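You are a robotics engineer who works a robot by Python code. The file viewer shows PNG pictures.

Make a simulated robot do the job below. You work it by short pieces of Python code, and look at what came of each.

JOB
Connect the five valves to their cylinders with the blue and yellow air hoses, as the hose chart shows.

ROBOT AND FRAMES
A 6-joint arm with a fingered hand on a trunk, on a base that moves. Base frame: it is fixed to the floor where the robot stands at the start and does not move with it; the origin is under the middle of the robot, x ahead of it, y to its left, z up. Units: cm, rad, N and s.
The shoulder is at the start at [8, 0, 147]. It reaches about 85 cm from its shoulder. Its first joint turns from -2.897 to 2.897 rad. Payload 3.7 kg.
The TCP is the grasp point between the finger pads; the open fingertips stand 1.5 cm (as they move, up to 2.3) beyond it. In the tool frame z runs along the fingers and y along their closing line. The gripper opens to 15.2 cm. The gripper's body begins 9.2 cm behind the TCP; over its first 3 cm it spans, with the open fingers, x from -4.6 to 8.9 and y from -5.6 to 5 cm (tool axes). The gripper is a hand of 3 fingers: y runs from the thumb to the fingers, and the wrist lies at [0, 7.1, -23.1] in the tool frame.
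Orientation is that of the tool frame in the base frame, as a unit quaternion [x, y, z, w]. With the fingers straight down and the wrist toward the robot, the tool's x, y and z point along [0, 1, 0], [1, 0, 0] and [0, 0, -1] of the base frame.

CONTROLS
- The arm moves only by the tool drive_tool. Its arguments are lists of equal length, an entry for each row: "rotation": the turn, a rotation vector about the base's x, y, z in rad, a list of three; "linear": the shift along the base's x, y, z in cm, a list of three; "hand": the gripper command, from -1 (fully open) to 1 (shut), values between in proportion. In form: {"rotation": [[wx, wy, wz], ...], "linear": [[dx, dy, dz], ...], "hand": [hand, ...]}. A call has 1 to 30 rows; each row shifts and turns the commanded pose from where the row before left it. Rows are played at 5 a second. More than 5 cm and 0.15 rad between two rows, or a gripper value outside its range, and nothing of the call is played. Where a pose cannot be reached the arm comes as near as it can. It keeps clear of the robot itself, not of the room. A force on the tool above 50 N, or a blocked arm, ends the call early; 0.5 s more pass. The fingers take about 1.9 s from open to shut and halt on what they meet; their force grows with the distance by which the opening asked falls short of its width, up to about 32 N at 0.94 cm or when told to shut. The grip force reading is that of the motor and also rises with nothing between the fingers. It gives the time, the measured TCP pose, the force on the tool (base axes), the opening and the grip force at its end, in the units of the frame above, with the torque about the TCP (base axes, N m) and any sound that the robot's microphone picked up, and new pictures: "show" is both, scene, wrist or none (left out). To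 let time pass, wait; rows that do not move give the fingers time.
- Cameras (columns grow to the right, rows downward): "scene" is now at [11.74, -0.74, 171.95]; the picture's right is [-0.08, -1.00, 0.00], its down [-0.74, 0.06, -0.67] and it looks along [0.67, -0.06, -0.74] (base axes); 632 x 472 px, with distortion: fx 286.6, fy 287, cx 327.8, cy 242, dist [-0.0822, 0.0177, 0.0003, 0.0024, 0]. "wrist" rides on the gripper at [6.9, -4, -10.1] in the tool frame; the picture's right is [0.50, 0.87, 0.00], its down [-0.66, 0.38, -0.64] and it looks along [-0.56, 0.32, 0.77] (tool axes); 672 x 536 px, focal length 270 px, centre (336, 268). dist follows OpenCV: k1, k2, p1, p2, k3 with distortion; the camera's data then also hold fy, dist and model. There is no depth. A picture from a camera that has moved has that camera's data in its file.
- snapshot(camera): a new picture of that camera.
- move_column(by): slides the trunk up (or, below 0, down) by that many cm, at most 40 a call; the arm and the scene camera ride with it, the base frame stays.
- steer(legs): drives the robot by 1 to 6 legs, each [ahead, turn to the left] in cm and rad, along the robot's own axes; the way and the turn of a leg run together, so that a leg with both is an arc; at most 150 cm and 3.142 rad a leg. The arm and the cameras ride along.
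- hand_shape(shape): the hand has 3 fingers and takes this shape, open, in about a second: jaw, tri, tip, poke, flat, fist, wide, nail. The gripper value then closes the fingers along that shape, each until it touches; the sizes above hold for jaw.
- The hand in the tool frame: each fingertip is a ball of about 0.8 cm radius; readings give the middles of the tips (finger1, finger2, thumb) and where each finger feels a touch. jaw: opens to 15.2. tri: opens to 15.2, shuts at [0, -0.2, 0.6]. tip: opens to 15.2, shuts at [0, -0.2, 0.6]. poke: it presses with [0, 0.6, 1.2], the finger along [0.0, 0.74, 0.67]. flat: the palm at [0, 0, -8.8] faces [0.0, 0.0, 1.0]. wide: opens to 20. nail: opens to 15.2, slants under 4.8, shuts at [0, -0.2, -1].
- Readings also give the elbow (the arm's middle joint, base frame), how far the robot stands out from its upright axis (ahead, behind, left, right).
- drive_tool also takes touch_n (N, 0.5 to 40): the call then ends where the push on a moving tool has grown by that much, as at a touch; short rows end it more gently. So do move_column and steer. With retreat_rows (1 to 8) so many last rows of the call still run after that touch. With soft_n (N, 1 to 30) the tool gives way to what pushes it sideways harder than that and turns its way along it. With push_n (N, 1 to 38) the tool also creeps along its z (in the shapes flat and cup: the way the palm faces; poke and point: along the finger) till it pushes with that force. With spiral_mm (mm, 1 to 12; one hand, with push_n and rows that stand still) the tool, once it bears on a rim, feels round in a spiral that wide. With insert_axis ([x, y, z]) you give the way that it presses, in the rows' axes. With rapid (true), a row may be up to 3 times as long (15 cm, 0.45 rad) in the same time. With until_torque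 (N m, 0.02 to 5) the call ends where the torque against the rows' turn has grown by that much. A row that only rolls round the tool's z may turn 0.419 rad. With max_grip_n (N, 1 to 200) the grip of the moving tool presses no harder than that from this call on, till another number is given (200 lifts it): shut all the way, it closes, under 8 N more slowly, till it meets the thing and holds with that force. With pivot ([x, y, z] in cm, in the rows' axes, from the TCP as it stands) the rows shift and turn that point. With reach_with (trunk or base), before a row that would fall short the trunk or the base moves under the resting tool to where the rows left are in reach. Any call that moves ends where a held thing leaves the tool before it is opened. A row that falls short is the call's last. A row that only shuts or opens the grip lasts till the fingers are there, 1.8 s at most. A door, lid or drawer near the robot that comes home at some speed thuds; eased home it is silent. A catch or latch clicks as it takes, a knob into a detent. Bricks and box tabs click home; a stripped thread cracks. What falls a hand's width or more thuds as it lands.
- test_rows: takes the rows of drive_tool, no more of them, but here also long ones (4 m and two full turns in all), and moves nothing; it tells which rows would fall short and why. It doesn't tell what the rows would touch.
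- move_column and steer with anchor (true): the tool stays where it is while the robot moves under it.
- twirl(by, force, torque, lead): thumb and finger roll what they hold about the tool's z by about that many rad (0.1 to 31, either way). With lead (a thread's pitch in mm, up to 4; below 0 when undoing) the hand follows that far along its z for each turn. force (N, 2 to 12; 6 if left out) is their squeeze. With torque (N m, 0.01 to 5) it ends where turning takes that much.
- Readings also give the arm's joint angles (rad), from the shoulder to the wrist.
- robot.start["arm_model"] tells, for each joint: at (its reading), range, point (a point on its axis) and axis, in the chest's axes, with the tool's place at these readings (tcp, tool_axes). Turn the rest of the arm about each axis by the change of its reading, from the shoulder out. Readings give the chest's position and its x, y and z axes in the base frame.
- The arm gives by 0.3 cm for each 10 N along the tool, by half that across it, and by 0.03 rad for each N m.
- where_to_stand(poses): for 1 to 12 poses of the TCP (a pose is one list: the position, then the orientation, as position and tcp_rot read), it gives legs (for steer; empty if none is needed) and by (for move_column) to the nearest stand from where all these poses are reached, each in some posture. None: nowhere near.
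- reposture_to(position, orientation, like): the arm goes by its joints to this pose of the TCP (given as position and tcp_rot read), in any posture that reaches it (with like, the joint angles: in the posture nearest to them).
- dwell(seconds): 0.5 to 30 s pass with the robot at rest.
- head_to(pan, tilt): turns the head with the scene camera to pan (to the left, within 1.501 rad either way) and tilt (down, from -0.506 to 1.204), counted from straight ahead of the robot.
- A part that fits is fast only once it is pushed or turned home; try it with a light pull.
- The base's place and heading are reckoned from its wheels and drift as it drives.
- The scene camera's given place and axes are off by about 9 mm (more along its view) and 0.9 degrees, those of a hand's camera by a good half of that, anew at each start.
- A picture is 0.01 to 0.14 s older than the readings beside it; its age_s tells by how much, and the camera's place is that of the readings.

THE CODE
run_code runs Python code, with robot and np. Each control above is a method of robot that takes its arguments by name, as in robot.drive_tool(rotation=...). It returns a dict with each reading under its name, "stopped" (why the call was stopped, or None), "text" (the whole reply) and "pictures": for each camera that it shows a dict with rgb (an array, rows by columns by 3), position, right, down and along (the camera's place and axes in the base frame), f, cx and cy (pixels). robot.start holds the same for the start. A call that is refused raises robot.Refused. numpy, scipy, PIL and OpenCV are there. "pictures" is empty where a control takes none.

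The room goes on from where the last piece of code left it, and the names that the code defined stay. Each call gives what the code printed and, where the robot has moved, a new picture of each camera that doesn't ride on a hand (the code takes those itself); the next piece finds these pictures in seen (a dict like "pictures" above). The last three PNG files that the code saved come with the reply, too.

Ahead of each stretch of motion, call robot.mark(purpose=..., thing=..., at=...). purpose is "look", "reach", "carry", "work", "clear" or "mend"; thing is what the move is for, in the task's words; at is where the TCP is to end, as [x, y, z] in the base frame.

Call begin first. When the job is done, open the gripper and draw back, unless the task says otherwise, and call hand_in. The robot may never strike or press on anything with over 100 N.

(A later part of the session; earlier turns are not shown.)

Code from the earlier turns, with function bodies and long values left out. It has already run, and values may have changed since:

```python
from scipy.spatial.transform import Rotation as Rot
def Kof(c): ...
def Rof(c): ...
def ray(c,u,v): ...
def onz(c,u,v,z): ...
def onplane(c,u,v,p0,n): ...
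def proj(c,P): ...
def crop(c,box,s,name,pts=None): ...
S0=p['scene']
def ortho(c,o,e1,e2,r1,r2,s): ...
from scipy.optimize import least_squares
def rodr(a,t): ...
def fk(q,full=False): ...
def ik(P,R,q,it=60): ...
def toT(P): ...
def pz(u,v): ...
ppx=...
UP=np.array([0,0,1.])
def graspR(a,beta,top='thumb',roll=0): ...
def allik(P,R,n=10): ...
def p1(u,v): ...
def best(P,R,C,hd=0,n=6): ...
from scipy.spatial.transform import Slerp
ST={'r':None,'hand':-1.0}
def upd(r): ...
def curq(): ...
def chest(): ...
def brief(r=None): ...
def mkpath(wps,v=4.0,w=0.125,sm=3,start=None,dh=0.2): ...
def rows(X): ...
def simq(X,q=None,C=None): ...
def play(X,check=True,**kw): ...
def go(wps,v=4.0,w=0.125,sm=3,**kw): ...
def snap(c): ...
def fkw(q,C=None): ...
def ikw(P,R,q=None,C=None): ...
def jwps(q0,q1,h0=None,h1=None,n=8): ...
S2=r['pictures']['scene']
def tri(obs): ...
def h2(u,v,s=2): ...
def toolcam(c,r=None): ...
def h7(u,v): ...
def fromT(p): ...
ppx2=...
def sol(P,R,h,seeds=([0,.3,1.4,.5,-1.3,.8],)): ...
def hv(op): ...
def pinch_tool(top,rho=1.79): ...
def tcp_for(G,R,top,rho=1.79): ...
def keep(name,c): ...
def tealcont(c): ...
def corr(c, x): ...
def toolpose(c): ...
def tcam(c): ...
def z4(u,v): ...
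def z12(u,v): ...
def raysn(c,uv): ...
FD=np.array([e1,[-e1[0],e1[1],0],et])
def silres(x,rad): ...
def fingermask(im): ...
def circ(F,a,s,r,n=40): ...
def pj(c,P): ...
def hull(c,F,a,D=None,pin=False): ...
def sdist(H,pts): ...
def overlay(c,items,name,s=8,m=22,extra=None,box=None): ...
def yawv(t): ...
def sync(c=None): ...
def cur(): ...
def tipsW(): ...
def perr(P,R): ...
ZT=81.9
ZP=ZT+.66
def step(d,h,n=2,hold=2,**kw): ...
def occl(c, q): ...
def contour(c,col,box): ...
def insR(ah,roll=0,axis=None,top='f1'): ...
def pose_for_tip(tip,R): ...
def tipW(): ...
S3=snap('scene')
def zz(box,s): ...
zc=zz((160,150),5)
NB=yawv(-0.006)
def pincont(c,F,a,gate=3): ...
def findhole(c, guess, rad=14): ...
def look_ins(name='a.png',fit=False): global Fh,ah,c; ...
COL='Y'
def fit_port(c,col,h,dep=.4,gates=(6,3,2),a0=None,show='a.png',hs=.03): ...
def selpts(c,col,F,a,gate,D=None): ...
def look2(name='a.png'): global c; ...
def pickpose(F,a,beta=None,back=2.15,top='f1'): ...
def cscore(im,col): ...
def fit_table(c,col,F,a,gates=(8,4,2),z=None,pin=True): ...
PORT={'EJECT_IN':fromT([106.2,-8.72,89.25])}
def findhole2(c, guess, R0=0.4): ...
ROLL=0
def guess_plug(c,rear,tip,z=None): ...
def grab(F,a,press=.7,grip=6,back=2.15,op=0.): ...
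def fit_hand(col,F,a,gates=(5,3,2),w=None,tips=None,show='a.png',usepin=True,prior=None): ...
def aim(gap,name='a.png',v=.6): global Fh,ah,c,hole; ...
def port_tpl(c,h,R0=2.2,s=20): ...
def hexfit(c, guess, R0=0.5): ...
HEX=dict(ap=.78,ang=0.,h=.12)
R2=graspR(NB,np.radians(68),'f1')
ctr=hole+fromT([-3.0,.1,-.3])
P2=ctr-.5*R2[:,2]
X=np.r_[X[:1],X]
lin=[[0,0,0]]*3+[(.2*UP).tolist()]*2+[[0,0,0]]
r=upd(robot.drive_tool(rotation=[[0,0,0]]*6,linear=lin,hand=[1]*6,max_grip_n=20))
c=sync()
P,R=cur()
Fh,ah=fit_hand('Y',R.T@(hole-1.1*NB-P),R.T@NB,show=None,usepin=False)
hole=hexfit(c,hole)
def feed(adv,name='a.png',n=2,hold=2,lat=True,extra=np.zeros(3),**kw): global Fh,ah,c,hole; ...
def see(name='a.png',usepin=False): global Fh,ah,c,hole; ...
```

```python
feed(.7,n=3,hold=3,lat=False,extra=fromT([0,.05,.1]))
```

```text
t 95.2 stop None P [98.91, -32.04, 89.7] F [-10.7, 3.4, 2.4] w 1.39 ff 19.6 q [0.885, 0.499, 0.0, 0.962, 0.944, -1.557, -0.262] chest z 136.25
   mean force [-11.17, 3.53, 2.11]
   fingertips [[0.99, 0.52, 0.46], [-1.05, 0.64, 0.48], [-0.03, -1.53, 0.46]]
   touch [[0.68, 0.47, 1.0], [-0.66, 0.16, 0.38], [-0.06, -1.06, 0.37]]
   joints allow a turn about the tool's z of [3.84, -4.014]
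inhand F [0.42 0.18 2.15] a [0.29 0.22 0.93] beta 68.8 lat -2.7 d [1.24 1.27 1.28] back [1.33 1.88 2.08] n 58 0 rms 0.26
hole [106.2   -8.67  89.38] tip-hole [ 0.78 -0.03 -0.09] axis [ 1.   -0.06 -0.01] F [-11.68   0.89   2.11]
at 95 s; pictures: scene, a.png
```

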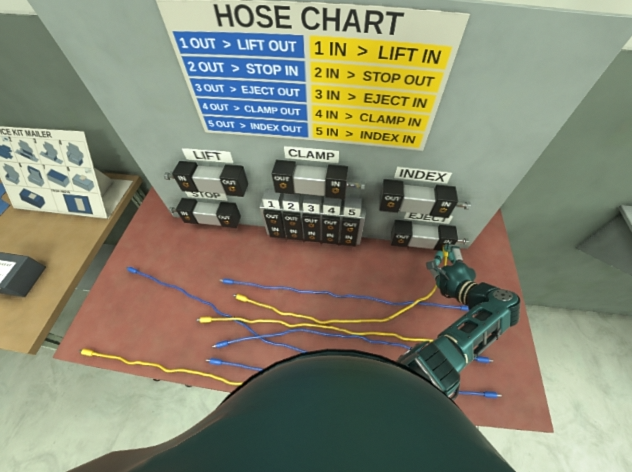

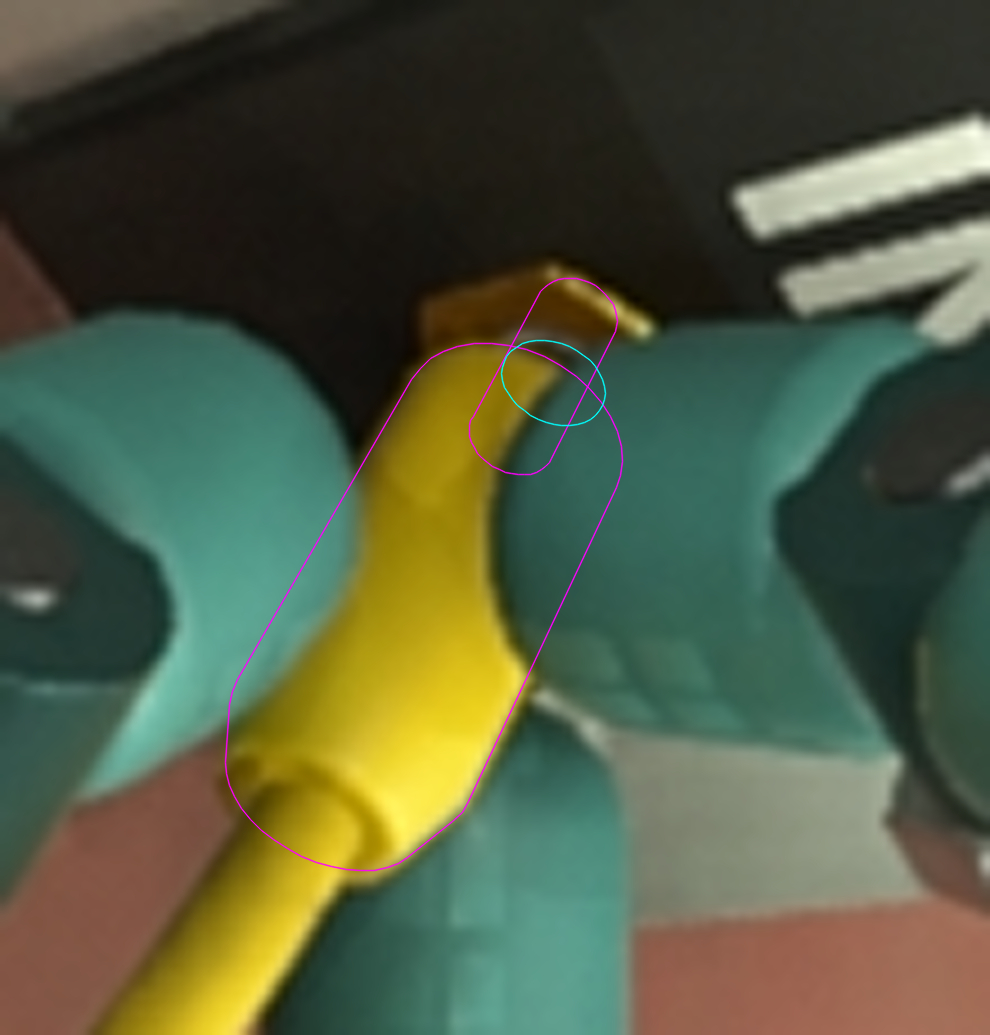

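```python
feed(.6,n=3,hold=3,lat=False,extra=fromT([0,.02,.08])); print(ST['r']['text'])
```

```text
t 97.1 stop None P [99.37, -32.26, 89.82] F [-13.4, 3.6, 2.3] w 1.35 ff 20.0 q [0.876, 0.513, 0.0, 0.939, 0.944, -1.546, -0.26] chest z 136.25
   mean force [-13.81, 3.29, 2.69]
   fingertips [[0.99, 0.52, 0.46], [-1.05, 0.64, 0.48], [-0.03, -1.53, 0.46]]
   touch [[0.66, 0.32, 0.87], [-0.59, 0.14, 0.39], [-0.07, -0.94, 0.35]]
   joints allow a turn about the tool's z of [3.84, -4.014]
   heard snap
inhand F [0.39 0.17 2.13] a [0.27 0.22 0.94] beta 69.6 lat -3.0 d [1.24 1.28 1.28] back [1.32 1.83 2.05] n 60 0 rms 0.24
hole [106.2   -8.72  89.3 ] tip-hole [ 1.18 -0.02  0.03] axis [ 1.   -0.06 -0.03] F [-14.2    0.05   2.69]
time: 97.1
position: [99.37, -32.26, 89.82]
tcp_rot: [0.822, 0.115, 0.518, 0.207]
force: [-13.4, 3.6, 2.3]
mean force: [-13.81, 3.29, 2.69]
torque: [0.02, -0.01, 0.04]
grip_width: 1.35
finger_force: 20.0
shape: jaw
fingertips: [[0.99, 0.52, 0.46], [-1.05, 0.64, 0.48], [-0.03, -1.53, 0.46]]
touch: [[0.66, 0.32, 0.87], [-0.59, 0.14, 0.39], [-0.07, -0.94, 0.35]]
joint angles: [0.876, 0.513, 0.0, 0.939, 0.944, -1.546, -0.26]
elbow: [67.14, -10.72, 108.3]
joints allow a turn about the tool's z of: [3.84, -4.014]
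trunk travel left (down, up): [-72.1, 11.9]
robot x, y, heading: [50.59, 8.88, -0.23]
stands out: [58.9, 26.8, 30.4, 40.7]
chest position: [50.26, 9.01, 136.25]
chest axes: [[0.9738, -0.2275, 0.0029], [0.2275, 0.9738, -0.0001], [-0.0028, 0.0008, 1.0]]
head pan, tilt: [0.122, 0.998]
heard: snap
at 97 s; pictures: scene, a.png
```

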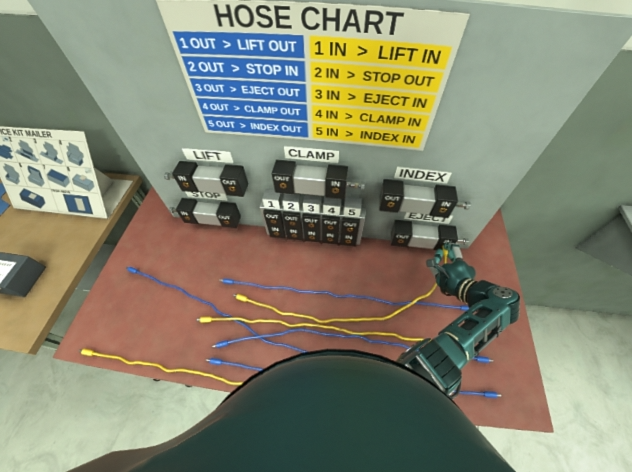

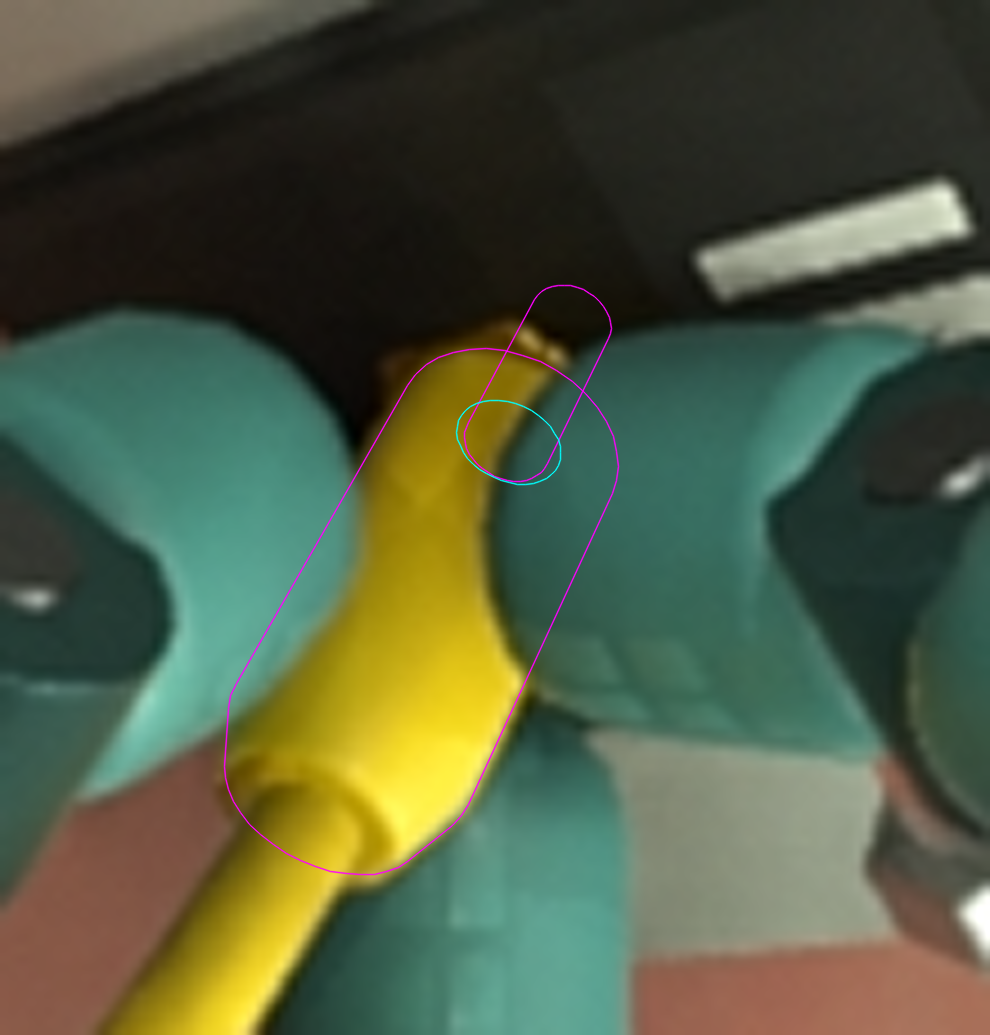

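```python
feed(.25,n=1,hold=2,lat=False,name='b.png')
feed(-1.25,n=3,hold=2,lat=False)
```

```text
t 98.2 stop None P [99.39, -32.28, 89.83] F [-15.3, 4.5, 2.9] w 1.36 ff 20.3 q [0.874, 0.517, 0.0, 0.934, 0.944, -1.545, -0.26] chest z 136.08
   mean force [-16.48, 3.92, 3.03]
   fingertips [[0.99, 0.52, 0.46], [-1.05, 0.64, 0.48], [-0.03, -1.53, 0.46]]
   touch [[0.64, 0.3, 0.91], [-0.64, 0.18, 0.46], [-0.12, -0.95, 0.42]]
   joints allow a turn about the tool's z of [3.84, -4.014]
inhand F [0.38 0.15 2.1 ] a [0.28 0.21 0.94] beta 69.7 lat -2.7 d [1.24 1.28 1.28] back [1.29 1.81 2.01] n 58 0 rms 0.25
hole [106.2   -8.74  89.28] tip-hole [1.19 0.01 0.06] axis [ 1.   -0.06 -0.03] F [-16.94   0.06   3.03]
t 99.7 stop None P [99.26, -32.12, 89.79] F [1.2, -2.0, 1.1] w 1.36 ff 20.6 q [0.883, 0.496, 0.0, 0.974, 0.946, -1.557, -0.257] chest z 136.22
   mean force [0.98, -1.65, 1.03]
   fingertips [[1.04, 0.67, 0.66], [-1.05, 0.64, 0.48], [-0.03, -1.53, 0.46]]
   touch [[0.58, 0.3, 0.76], [-0.64, 0.15, 0.4], [-0.04, -0.9, 0.38]]
   joints allow a turn about the tool's z of [3.84, -2.793]
inhand F [0.41 0.18 2.19] a [0.26 0.21 0.94] beta 70.7 lat -3.1 d [1.26 1.3  1.29] back [1.17 1.89 2.1 ] n 61 0 rms 0.24
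hole [106.2   -8.9   89.22] tip-hole [1.03 0.09 0.15] axis [ 1.   -0.07 -0.05] F [ 1.33 -1.38  1.03]
at 100 s; pictures: scene, b.png, a.png
```

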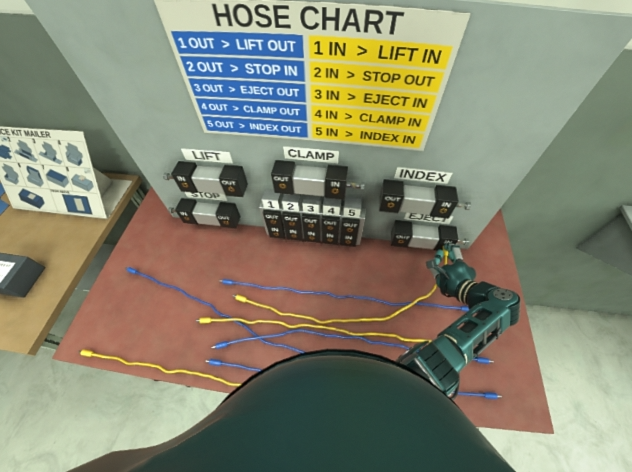

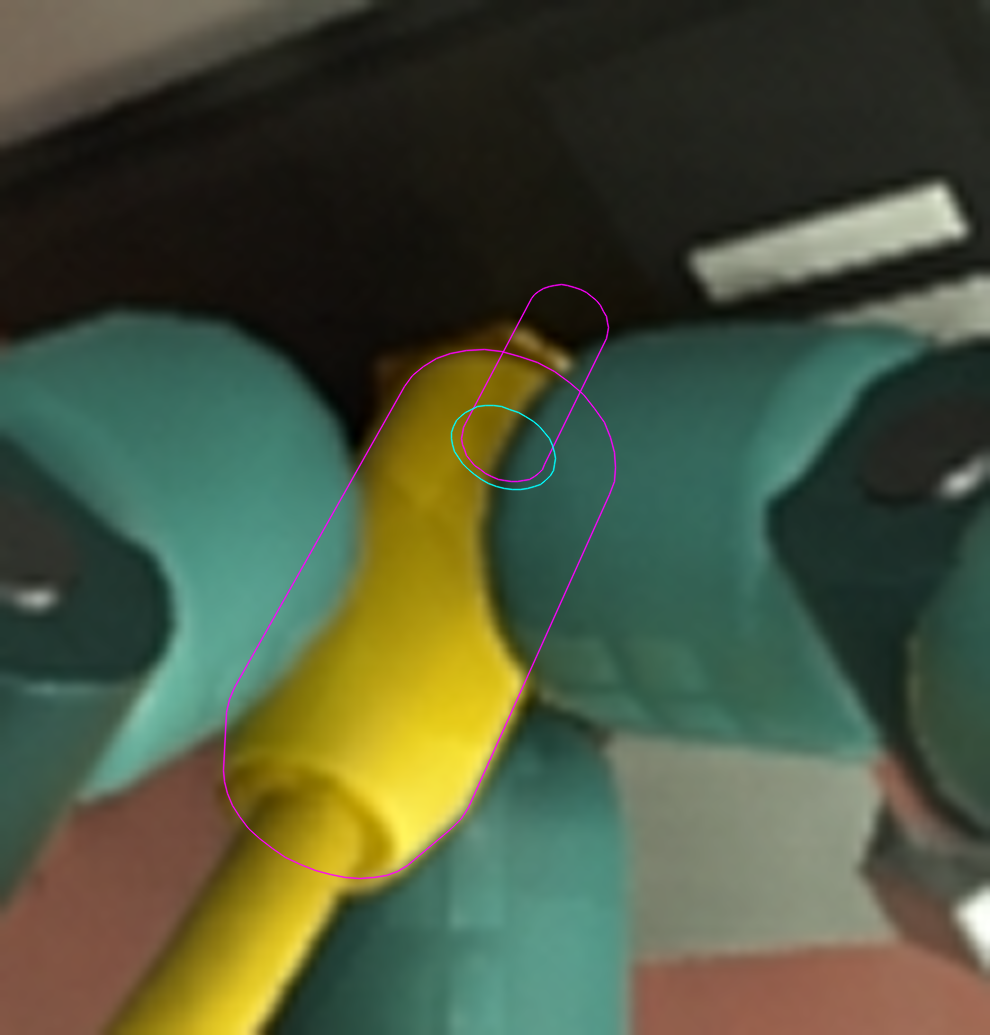

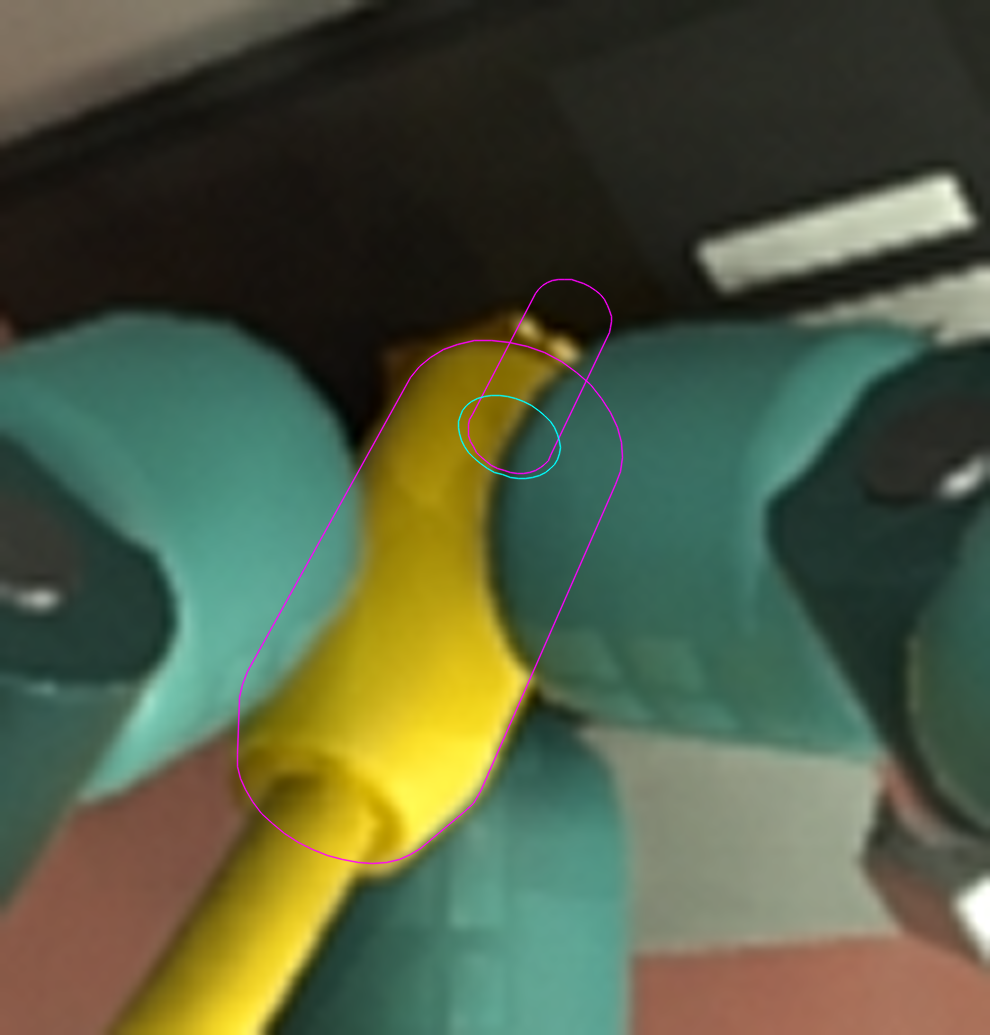

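```python
r=upd(robot.drive_tool(rotation=[[0,0,0]]*3,linear=[(-.35*NB).tolist(),[0,0,0],[0,0,0]],hand=[1]*3)); brief(); see('b.png')
S4=snap('scene'); crop(S4,(60,230,380,400),4.5,'a.png');
```

```text
t 100.8 stop None P [99.22, -32.09, 89.8] F [7.1, -2.2, 1.2] w 1.31 ff 19.4 q [0.885, 0.492, 0.0, 0.983, 0.948, -1.559, -0.257] chest z 136.21
   mean force [7.33, -3.05, 0.88]
   fingertips [[1.04, 0.67, 0.66], [-1.05, 0.64, 0.48], [-0.06, -1.38, 0.53]]
   touch [[0.62, 0.27, 0.8], [-0.55, 0.16, 0.48], [-0.1, -0.96, 0.46]]
   joints allow a turn about the tool's z of [3.316, -2.793]
inhand F [0.37 0.21 2.31] a [0.28 0.2  0.94] beta 70.1 lat -2.2 d [1.33 1.21 1.19] back [1.27 2.02 2.11] n 58 0 rms 0.24
hole [106.2   -8.65  89.28] tip-hole [ 1.24 -0.   -0.  ] axis [ 1.   -0.05 -0.03] F [ 7.83 -1.3   0.88]
at 101 s; pictures: scene, b.png, a.png
```

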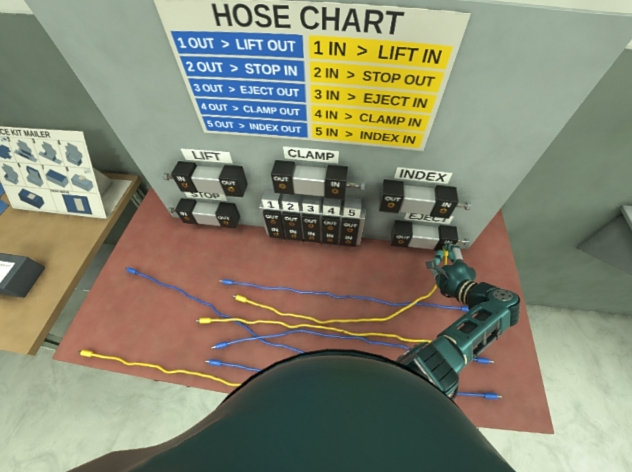

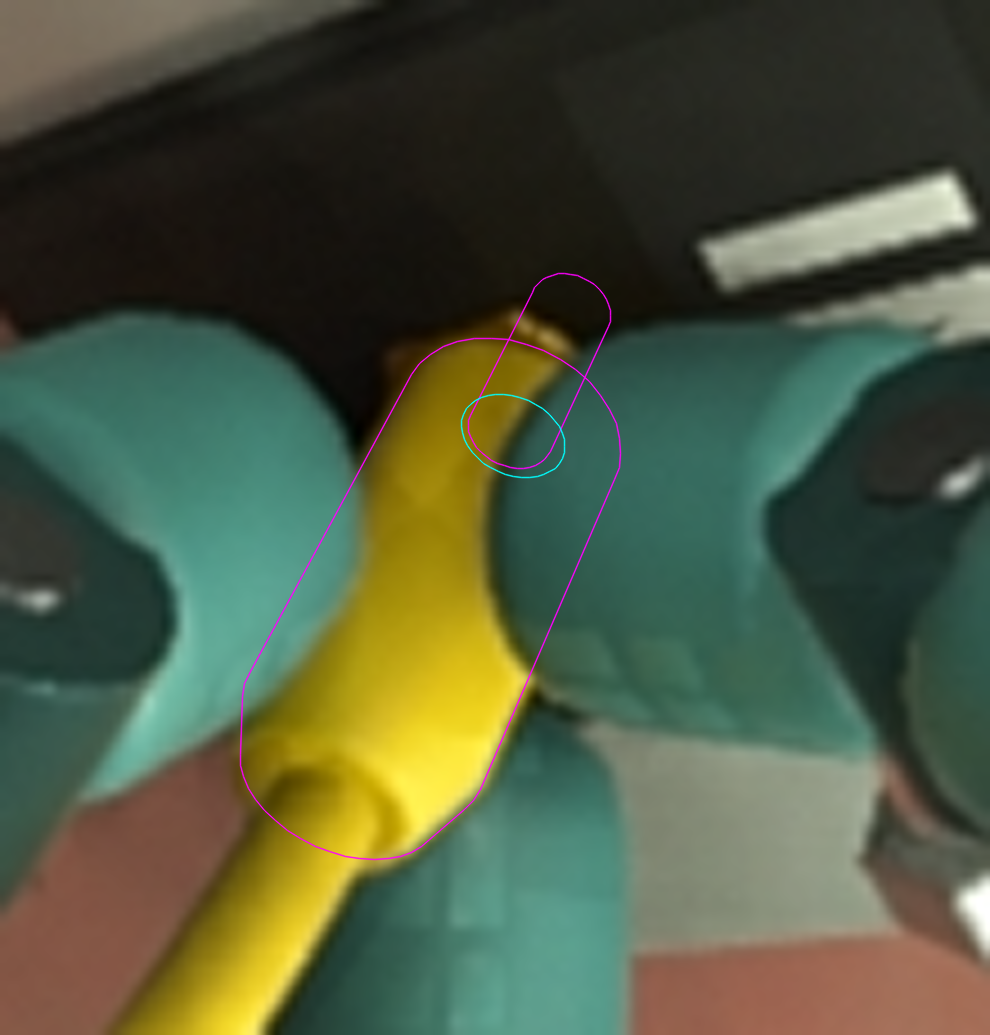

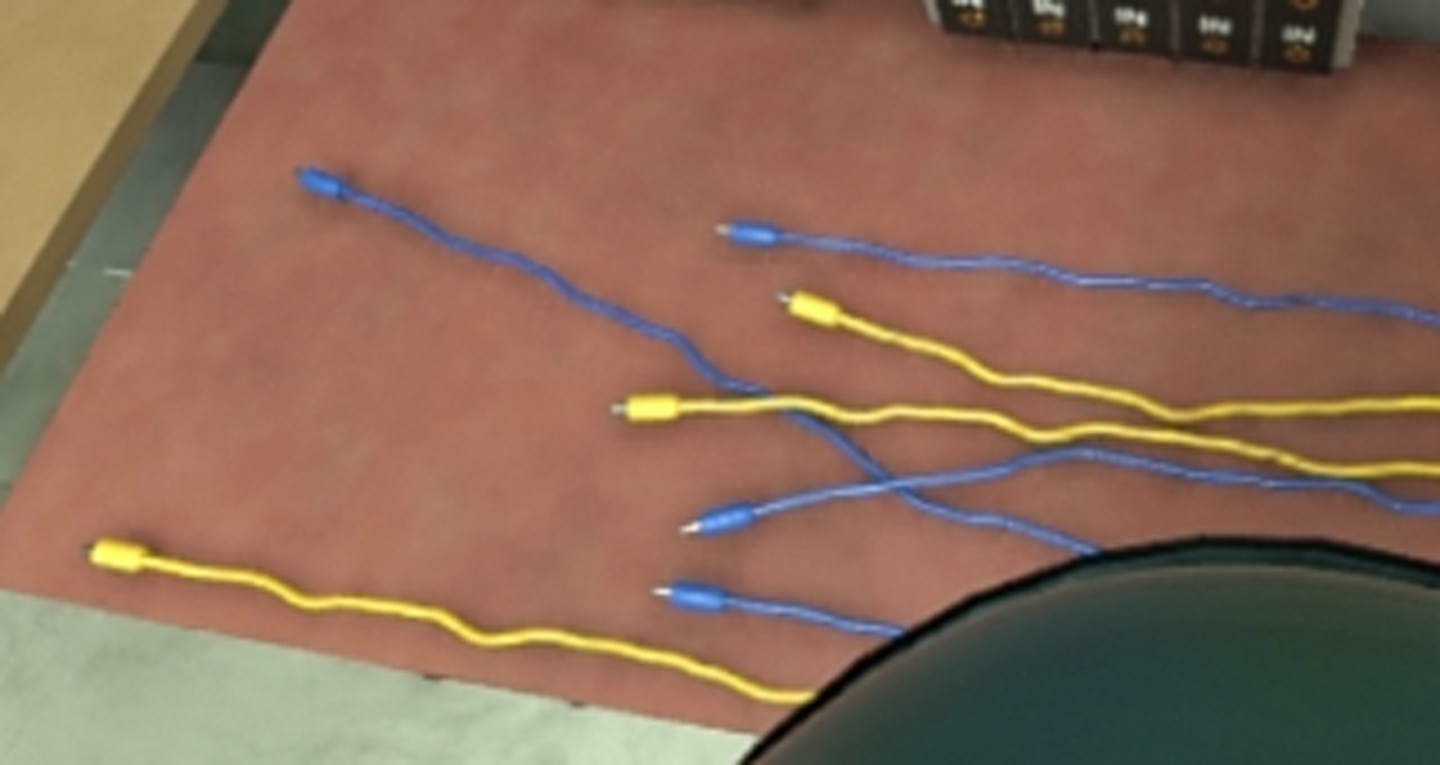

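```python
ppx3={'LIFT_IN':(160,236),'LIFT_OUT':(381,258),'STOP_IN':(163,388),'STOP_OUT':(352,406),'CLAMP_OUT':(624,246),'CLAMP_IN':(873,270),'INDEX_OUT':(1135,336),'INDEX_IN':(1383,362),'EJECT_OUT':(1186,501),'EJECT_IN':(1399,523),
'1OUT':(578,407),'2OUT':(669,417),'3OUT':(760,426),'4OUT':(852,436),'5OUT':(944,446),'1IN':(592,463),'2IN':(677,472),'3IN':(763,481),'4IN':(849,491),'5IN':(936,501)}
names=list(ppx3)
def layout(v):
    xv,yv,dv,z0,z1,dc,zs,zl,zc_,yS,yL,yC,yI,yE,sl=v
    X=lambda y,x=106.2:x+sl*(y+8.75)
    o={}
    for i in range(5):
        y=yv-(i-2)*dv; o[f'{i+1}IN']=[X(y,xv),y,z0]; o[f'{i+1}OUT']=[X(y,xv),y,z1]
    for nm,y,z,s in (('STOP',yS,zs,1),('LIFT',yL,zl,1),('CLAMP',yC,zc_,-1),('INDEX',yI,zl,-1),('EJECT',yE,zs,-1)):
        o[nm+'_IN']=[X(y+s*dc/2),y+s*dc/2,z]; o[nm+'_OUT']=[X(y-s*dc/2),y-s*dc/2,z]
    return o
def shiftcam(c,b):
    Rz=rodr(UP,b[2]); d=dict(c); d['position']=Rz@c['position']+[b[0],b[1],0]
    for k in('right','down','along'): d[k]=Rz@c[k]
    return d
plugobs=[((100+1295/4,200+272/4),h2(1184,820,2.4),[85.05,-27.3]),((100+1146/4,200+294/4),h2(1072,847,2.4),[80.1,-12.6]),((100+1177/4,200+216/4),h2(1086,768,2.4),[90.3,-15.5]),((100+1207/4,200+331/4),h2(1118,880,2.4),[76.7,-18.2]),((100+1217/4,200+410/4),h2(1134,957,2.4),[68.5,-18.8])]
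freeobs=[((100+122/4,200+302/4),h2(267,865,2.4)),((100+522/4,200+148/4),h2(570,710,2.4)),((100+258/4,200+122/4),h2(358,685,2.4)),((100+454/4,200+231/4),h2(521,795,2.4)),((100+473/4,200+321/4),h2(546,886,2.4))]
def res(v):
    x=v[:6]; Lo=layout(v[9:]); c0=shiftcam(corr(S0,x),v[6:9]); c2_=corr(S2,x); c3_=corr(S3,x)
    Pn=np.array([fromT(Lo[k]) for k in names])
    out=[x[:3]/.012,x[3:]/.7,v[6:8]/2,v[8:9]/.02,(np.array(Lo['EJECT_IN'])-[106.2,-8.75,89.25])/.05,[(v[-1]-.004)/.005]]
    out+=[((proj(c0,Pn)-[pz(*ppx[k]) for k in names])/.5).ravel(),((proj(c2_,Pn)-[h2(*ppx2[k],2.4) for k in names])/.5).ravel(),((proj(c3_,Pn)-[zc(*ppx3[k]) for k in names])/.4).ravel()]
    for u0,u2,P_ in plugobs: out+=[(proj(c0,fromT([*P_,ZP]))[0]-u0)/.8,(proj(c2_,fromT([*P_,ZP]))[0]-u2)/.7]
    for u0,u2 in freeobs: out+=[(proj(c0,onz(c2_,*u2,ZP))[0]-u0)/.9]
    return np.concatenate(out)
s=least_squares(res,np.r_[np.zeros(9),106.2,32,5.6,86,93,13,89.25,105,108,64,58,32,5,-2,.004],loss='soft_l1'); v=s.x
print(v[:3]*57.3,v[3:9],s.cost,len(s.fun)); XS=v[:6].copy(); LAY=layout(v[9:]); print(v[9:],v[-1])
for k in names: PORT[k]=fromT(LAY[k]); print(k,np.round(LAY[k],2))
zs=zz((60,230),4.5); cs4=corr(S4,XS)
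F,a=guess_plug(cs4,zs(840,317),zs(778,296)); print(toT(F),toT(a))
```

```text
[-0.05  0.9   0.03] [ 0.21 -0.34  1.83  0.21  0.51 -0.01] 28.25235616304048 163
[106.06  30.48   5.54  86.03  92.46  12.92  89.25 104.6  107.58  63.12  57.18  30.58   3.77  -2.26   0.01] 0.007484723061809117
LIFT_IN [106.74  63.64 104.6 ]
LIFT_OUT [106.65  50.72 104.6 ]
STOP_IN [106.79  69.58  89.25]
STOP_OUT [106.69  56.66  89.25]
CLAMP_OUT [106.54  37.04 107.58]
CLAMP_IN [106.45  24.12 107.58]
INDEX_OUT [106.34  10.24 104.6 ]
INDEX_IN [106.25  -2.69 104.6 ]
EJECT_OUT [106.3    4.21  89.25]
EJECT_IN [106.2   -8.72  89.25]
1OUT [106.43  41.55  92.46]
2OUT [106.39  36.02  92.46]
3OUT [106.35  30.48  92.46]
4OUT [106.31  24.94  92.46]
5OUT [106.27  19.41  92.46]
1IN [106.43  41.55  86.03]
2IN [106.39  36.02  86.03]
3IN [106.35  30.48  86.03]
4IN [106.31  24.94  86.03]
5IN [106.27  19.41  86.03]
len 4.36
[86.32 49.01 82.56] [0.19 0.98 0.  ]
at 101 s; pictures: none, as the robot has not moved
```

```python
C,Rb=chest(); NB=yawv(-0.007)
Pg,Rg=pickpose(F,a)
for h in (136,139,142):
    print(h,sol(Pg,Rg,h),sol(Pg+1.3*UP,Rg,h),sol(Pg+5*UP,Rg,h),'ins',sol(PORT['3IN']-3*NB+UP,graspR(NB,np.radians(52),'f1'),h),sol(PORT['3IN']-3*NB,graspR(NB,np.radians(68),'f1'),h))
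cs4=corr(S4,XS); Fb,ab=guess_plug(cs4,zs(782,238),zs(716,230)); print(toT(Fb),toT(ab))
Pb,Rb_=pickpose(Fb,ab)
for h in (136,139,142): print(h,sol(Pb,Rb_,h),sol(Pb+4*UP,Rb_,h))
```

```text
136 [-0.27  0.14  1.48  0.74 -1.92 -0.19] [-0.27  0.14  1.53  0.75 -1.95 -0.16] None ins [-0.13  0.07  1.7   0.55 -1.24  0.87] [-0.15 -0.04  1.6   0.67 -0.83  0.56]
139 [-0.27  0.15  1.35  0.72 -1.83 -0.28] [-0.27  0.15  1.41  0.73 -1.87 -0.24] [-0.27  0.14  1.56  0.76 -1.97 -0.14] ins [-0.13  0.07  1.59  0.57 -1.14  0.81] [-0.15 -0.02  1.47  0.74 -0.74  0.45]
142 [-0.27  0.18  1.2   0.7  -1.73 -0.36] [-0.27  0.17  1.27  0.71 -1.77 -0.32] [-0.27  0.14  1.44  0.73 -1.89 -0.22] ins [-0.13  0.08  1.47  0.61 -1.05  0.73] [-0.15  0.01  1.31  0.85 -0.65  0.31]
len 4.48
[90.49 54.27 82.56] [-0.  1.  0.]
136 [-0.36  0.47  0.99  0.67 -1.86 -0.4 ] [-0.36  0.44  1.19  0.71 -1.99 -0.28]
139 [-0.36  0.51  0.79  0.65 -1.74 -0.5 ] [-0.36  0.46  1.04  0.68 -1.9  -0.37]
142 [-0.36  0.64  0.42  0.64 -1.54 -0.65] [-0.36  0.49  0.86  0.66 -1.78 -0.46]
at 101 s; pictures: none, as the robot has not moved
```

```python
def handpts(h):
    rho=(1-h)/2*7.6+.8; pts=[]
    for i in range(3):
        dip=(rho+(1.5 if i<2 else 1.0),-.95 if i<2 else -1.45); pip=(4.3+.33*rho,-4.2)
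        for r_,z_,rad in ((rho,.6,.9),(*dip,.9),(*pip,1.15),((pip[0]+3.8)/2,-6.8,1.2),(3.8,-9.5,1.6)): pts.append([*(FD[i]*r_+UP*z_),rad])
    pts+=[[0,0,-11.8,4.6],[7.3,-4.2,-10.8,2.0],[0,2.6,-17.7,4.2],[0,7.1,-23.1,5.5]]
    return np.array(pts)
def clear(X):
    o=[]
    for x in X:
        hp=handpts(x[7]); W=toT(x[:3]+hp[:,:3]@Rot.from_quat(x[3:7]).as_matrix().T)
        o.append([(106.3-W[:,0]-hp[:,3]).min(),(W[:,2]-hp[:,3]-ZT).min()])
    return np.array(o)
def report(X,k=3,C=None,q=None):
    qs,es=simq(X,q,C); T_=np.c_[qs,es,toT(X[:,:3]),clear(X)]; print(np.r_[T_[::k],T_[-1:]])
def release(extra=np.zeros(3),cmdoff=0.):
    P,R=cur(); robot.mark(purpose="clear",thing="the plugged hose",at=(P-3*NB+3*UP+extra).tolist())
    ST['hand']=hv(3.6)
    X=mkpath([(P-.8*NB+.3*UP,R,None,.6),(P-3*NB+3*UP+extra,R,None,2)],sm=2,start=(P+cmdoff*NB,R)); X=np.r_[X[:1],X]
    return play(X)
release(cmdoff=-.5); brief(); c=sync(); crop(c,(200,100,480,380),4,'b.png')
robot.mark(purpose="reach",thing="yellow air hose, left plug",at=Pg.tolist())
upd(robot.move_column(by=3.8)); P,R=cur()
Rm=Slerp([0,1],Rot.from_matrix([R,Rg]))(.55).as_matrix()
X=mkpath([(fromT([92,25,92]),Rm,hv(2.6)),(Pg+3.5*UP,Rg,None),(Pg+1.3*UP,Rg,None,1.5)],v=4.5); report(X)
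```

```text
t 103.8 stop None P [96.34, -31.44, 92.78] F [0.2, -0.1, 0.0] w 3.64 ff 0.0 q [0.934, 0.412, 0.0, 1.234, 0.949, -1.705, -0.143] chest z 136.13
   fingertips [[2.29, 1.24, 0.56], [-2.23, 1.27, 0.6], [-0.08, -2.57, 0.56]]
   joints allow a turn about the tool's z of [2.967, -2.793]
[[  0.94   0.41   1.23   0.95  -1.71  -0.15   0.   100.79  -8.77  96.66   3.08  12.32]
 [  0.87   0.28   1.43   0.92  -1.84  -0.17   0.    98.63  -0.46  95.52   5.26  11.3 ]
 [  0.7    0.11   1.64   0.87  -1.96  -0.21   0.    95.38  12.    93.8    8.65   9.63]
 [  0.42  -0.     1.74   0.82  -1.98  -0.21   0.    92.12  24.44  92.    11.99   7.9 ]
 [  0.05   0.02   1.66   0.77  -1.95  -0.2    0.    88.72  36.75  89.63  14.72   5.57]
 [ -0.25   0.14   1.43   0.73  -1.88  -0.23   0.    86.08  46.23  86.73  12.29   2.72]
 [ -0.27   0.16   1.35   0.72  -1.83  -0.27   0.    85.9   46.88  85.38  12.11   1.38]]
at 105 s; pictures: scene, b.png
```

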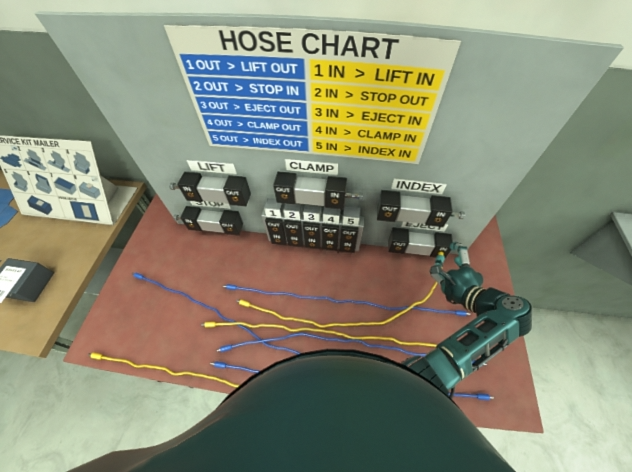

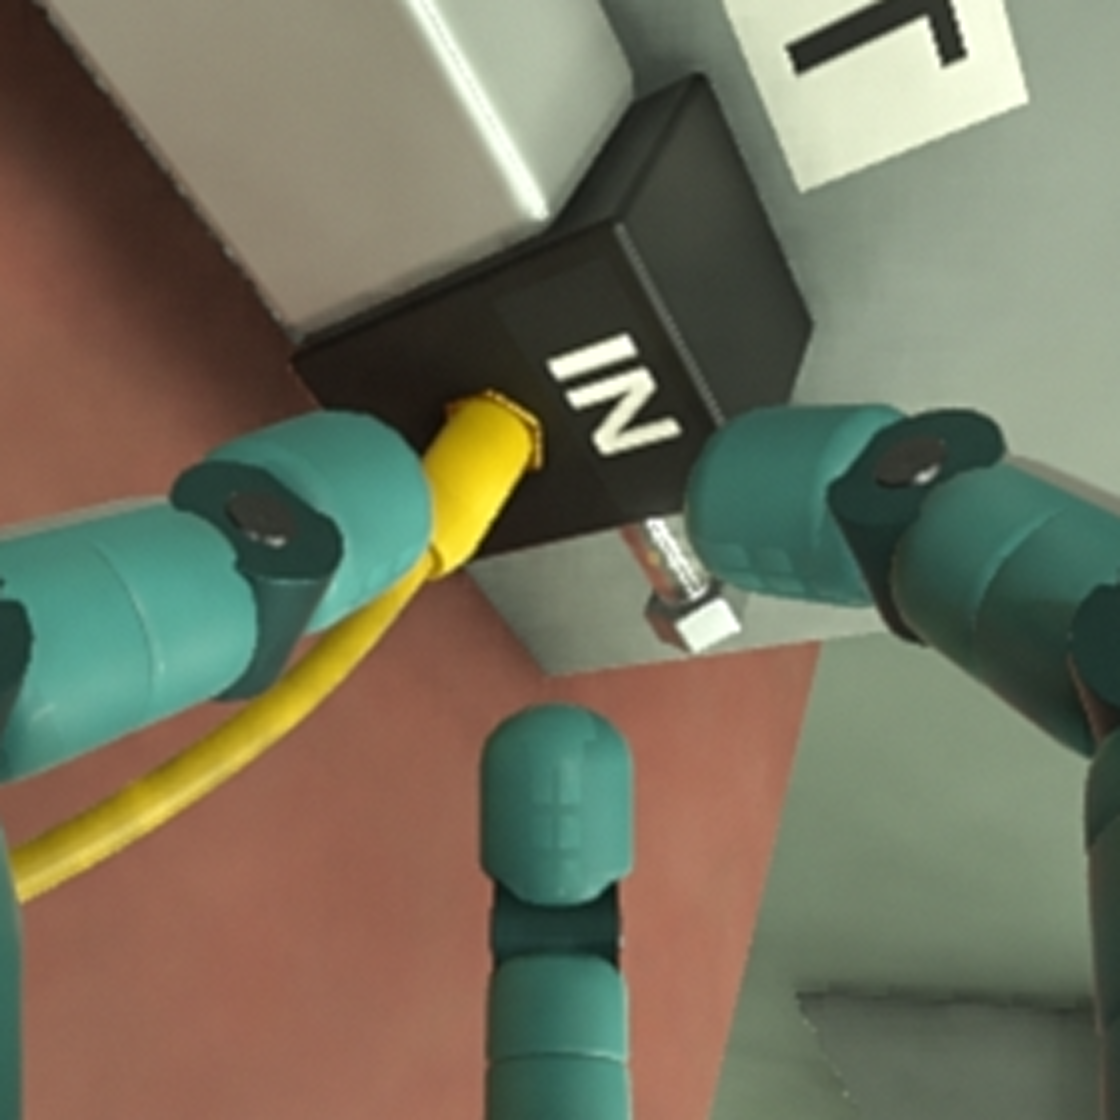

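```python
def tested(X):
    rw=rows(X); n=len(rw['hand'])
    if n>30:
        idx=np.unique(np.linspace(0,len(X)-1,30).round().astype(int)); rw=rows(X[idx])
    t=robot.test_rows(**rw)['text']
    if 'every row is in reach' not in t: print(t); raise Exception('rows fall short')
    return X
def hover_fit(col,F,a,name='a.png'):
    global c
    c=sync(); ST['w']['tips']=ST['r']['fingertips']
    F,a,q,e=fit_table(c,col,F,a,gates=(14,9,5,3,2)); print('plug',toT(F),toT(a),round(e,2),len(q))
    overlay(c,[(F,a,q)],name,6,45,extra=[[t] for t in tipsW()]); return F,a
Rm=Slerp([0,1],Rot.from_matrix([R,Rg]))(.5).as_matrix()
X=mkpath([(fromT([92,25,90.5]),Rm,hv(2.6)),(Pg+3.2*UP,Rg,None),(Pg+1.3*UP,Rg,None,1.5)],v=4.5)
r=play(tested(X)); brief(); F,a=hover_fit('Y',F,a); print(perr(Pg+1.3*UP,Rg))
```

```text
t 108.7 stop None P [94.5, 26.32, 85.44] F [-0.6, -0.1, 0.7] w 2.58 ff 0.1 q [-0.272, 0.162, 0.0, 1.346, 0.723, -1.827, -0.271] chest z 139.97
   fingertips [[1.8, 1.06, 0.61], [-1.86, 1.07, 0.62], [-0.01, -2.2, 0.59]]
   joints allow a turn about the tool's z of [3.142, -2.618]
plug [86.11 49.45 82.56] [0.2  0.98 0.  ] 0.54 116
(array([-0.07,  0.06, -0.08]), array([ 0.2 ,  0.04, -0.1 ]))
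at 109 s; pictures: scene, a.png
```

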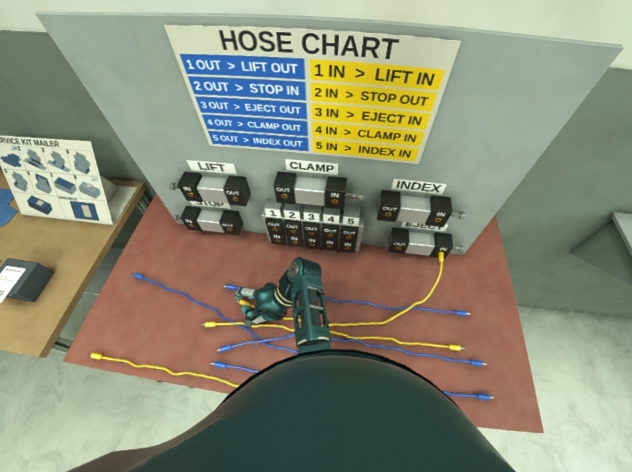

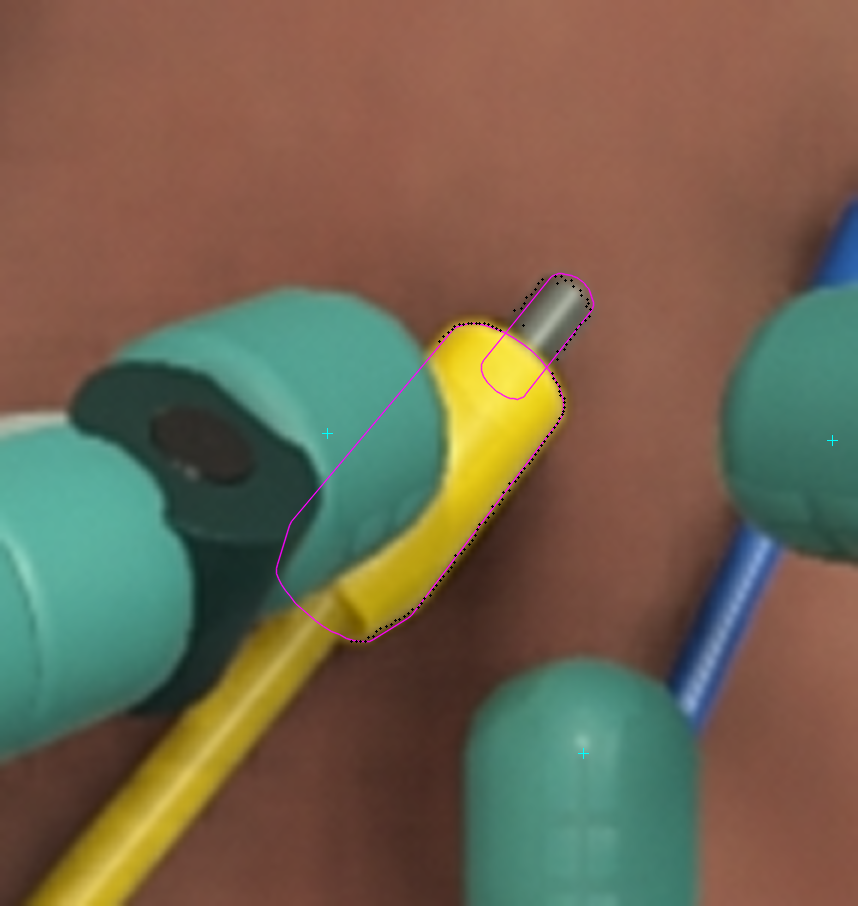

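```python
def pick(col,F,a,thing):
    global Fh,ah,c,COL
    COL=col; robot.mark(purpose="reach",thing=thing,at=pickpose(F,a)[0].tolist())
    c=grab(F,a,grip=9,op=1.35); P,R=cur()
    Fh,ah=fit_hand(col,R.T@(F-P),R.T@a,show='c.png')
    t=ST['r'].get('touch',[None]*3); assert t[1] is not None and t[2] is not None
def carry(name,vias=(),gap=1.2,lift=2.0,roll=0.,v=3.,dry=False):
    global hole,c,Fh,ah,ROLL
    ROLL=roll; hole=PORT[name].copy(); Ri=insR(ah,roll); Pi=pose_for_tip(hole-gap*NB,Ri); P,R=cur()
    sl=Slerp([0,1],Rot.from_matrix([R,Ri]))
    X=mkpath([(P+lift*UP,R,None,.9)]+[(fromT(p_),sl(t).as_matrix() if np.isscalar(t) else t,None,v) for p_,t in vias]+[(Pi-2*NB+.3*UP,Ri,None,v),(Pi,Ri,None,1.2)],w=.12,start=(P-.2*UP,R))
    if dry: report(X); return
    robot.mark(purpose="carry",thing=("yellow" if COL=='Y' else "blue")+" air hose to "+name.replace('_',' '),at=pose_for_tip(hole+1.3*NB,Ri).tolist())
    r=play(tested(X)); brief(); look_port()
def look_port():
    global hole,c,Fh,ah
    c=sync(); Fh,ah=fit_hand(COL,Fh,ah,show=None,gates=(8,5,3,2))
    hole=hexfit(c,hole,.9); P,R=cur(); print('hole',toT(hole),'tip-hole',toT(tipW()-hole),'axis',toT(R@ah))
    overlay(c,[(P+R@Fh,R@ah)],'a.png',8,box=(290,165,415,295),extra=[circ(hole,NB,0,.31),circ(hole,NB,0,.45)])
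pick('Y',F,a,"yellow air hose, left plug")
carry('3IN',vias=[([92,40,88.5],.5)],dry=True)
```

```text
t 110.5 stop None P [94.61, 26.66, 83.78] F [-1.2, 0.7, 7.6] w 2.1 ff 8.9 q [-0.281, 0.176, 0.0, 1.257, 0.717, -1.765, -0.318] chest z 139.97
   mean force [-0.56, 1.86, 7.23]
   fingertips [[0.48, 0.33, 0.01], [-1.24, 0.67, 0.42], [0.03, -1.42, 0.39]]
   touch [None, [-0.97, 0.22, 0.48], [-0.44, -1.33, 0.82]]
   joints allow a turn about the tool's z of [3.142, -2.618]
tips [[85.9, 47.61, 84.28], [86.95, 46.96, 82.97], [84.56, 47.45, 83.03]]
inhand F [0.28 0.16 2.3 ] a [0.49 0.3  0.82] beta 54.9 lat -0.5 d [1.53 1.24 1.25] back [1.72 2.14 2.15] n 42 23 rms 0.39
[[ -0.27   0.17   1.26   0.71  -1.77  -0.33   0.    85.79  47.28  83.61  12.26  -0.14]
 [ -0.27   0.15   1.35   0.73  -1.81  -0.27   0.    85.96  47.08  85.3   12.42   1.55]
 [ -0.2    0.05   1.54   0.78  -1.74  -0.05   0.    88.42  44.2   86.95  14.8    3.2 ]
 [ -0.15  -0.04   1.69   0.79  -1.57   0.2    0.    91.64  40.41  88.19  12.76   4.44]
 [ -0.13  -0.07   1.72   0.74  -1.34   0.43   0.    95.46  35.78  88.01   8.7    4.25]
 [ -0.14  -0.05   1.67   0.63  -1.11   0.69   0.    99.39  31.32  87.44   4.67   3.69]
 [ -0.13   0.01   1.59   0.61  -1.06   0.73   0.   101.78  30.48  87.09   2.28   3.33]
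 [ -0.13   0.01   1.59   0.61  -1.06   0.73   0.   101.78  30.48  87.09   2.28   3.33]]
at 111 s; pictures: scene, c.png
```

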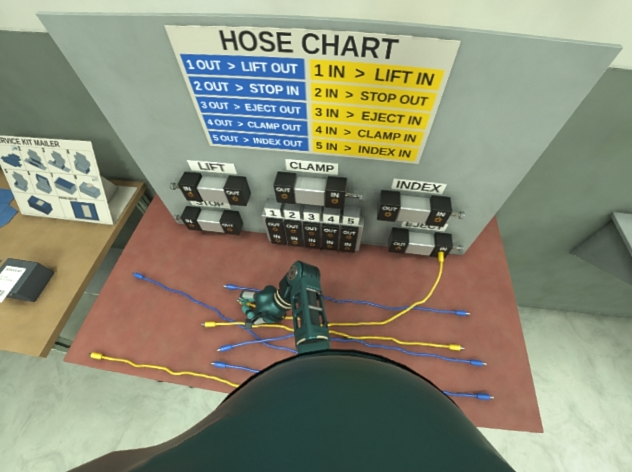

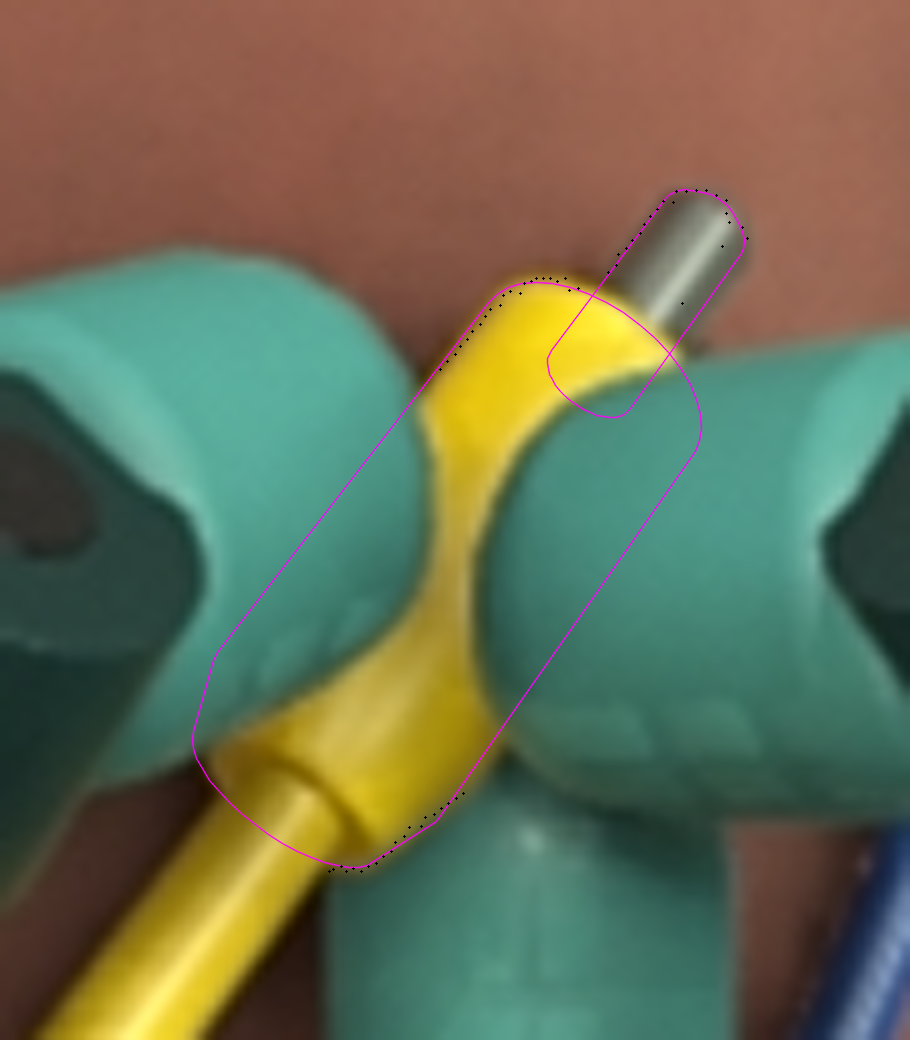

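```python
carry('3IN',vias=[([92,40,88.5],.5)])
crop(c,(0,0,672,536),1.6,'b.png');
```

```text
t 114.5 stop None P [106.12, 6.59, 86.83] F [-0.1, -0.2, -0.4] w 1.93 ff 4.0 q [-0.134, 0.017, 0.0, 1.58, 0.611, -1.061, 0.738] chest z 139.9
   fingertips [[0.98, 0.58, 0.4], [-1.29, 0.77, 0.51], [0.09, -1.62, 0.52]]
   touch [None, [-0.96, 0.14, 0.43], [-0.37, -1.07, 0.62]]
   joints allow a turn about the tool's z of [1.222, -4.538]
inhand F [0.37 0.14 2.35] a [0.52 0.3  0.8 ] beta 53.4 lat -0.0 d [1.77 1.39 1.4 ] back [1.12 2.14 2.14] n 68 28 rms 0.3
hole [106.35  30.82  86.13] tip-hole [-1.1  -0.15 -0.31] axis [ 1.   -0.    0.01]
at 115 s; pictures: scene, a.png, b.png
```

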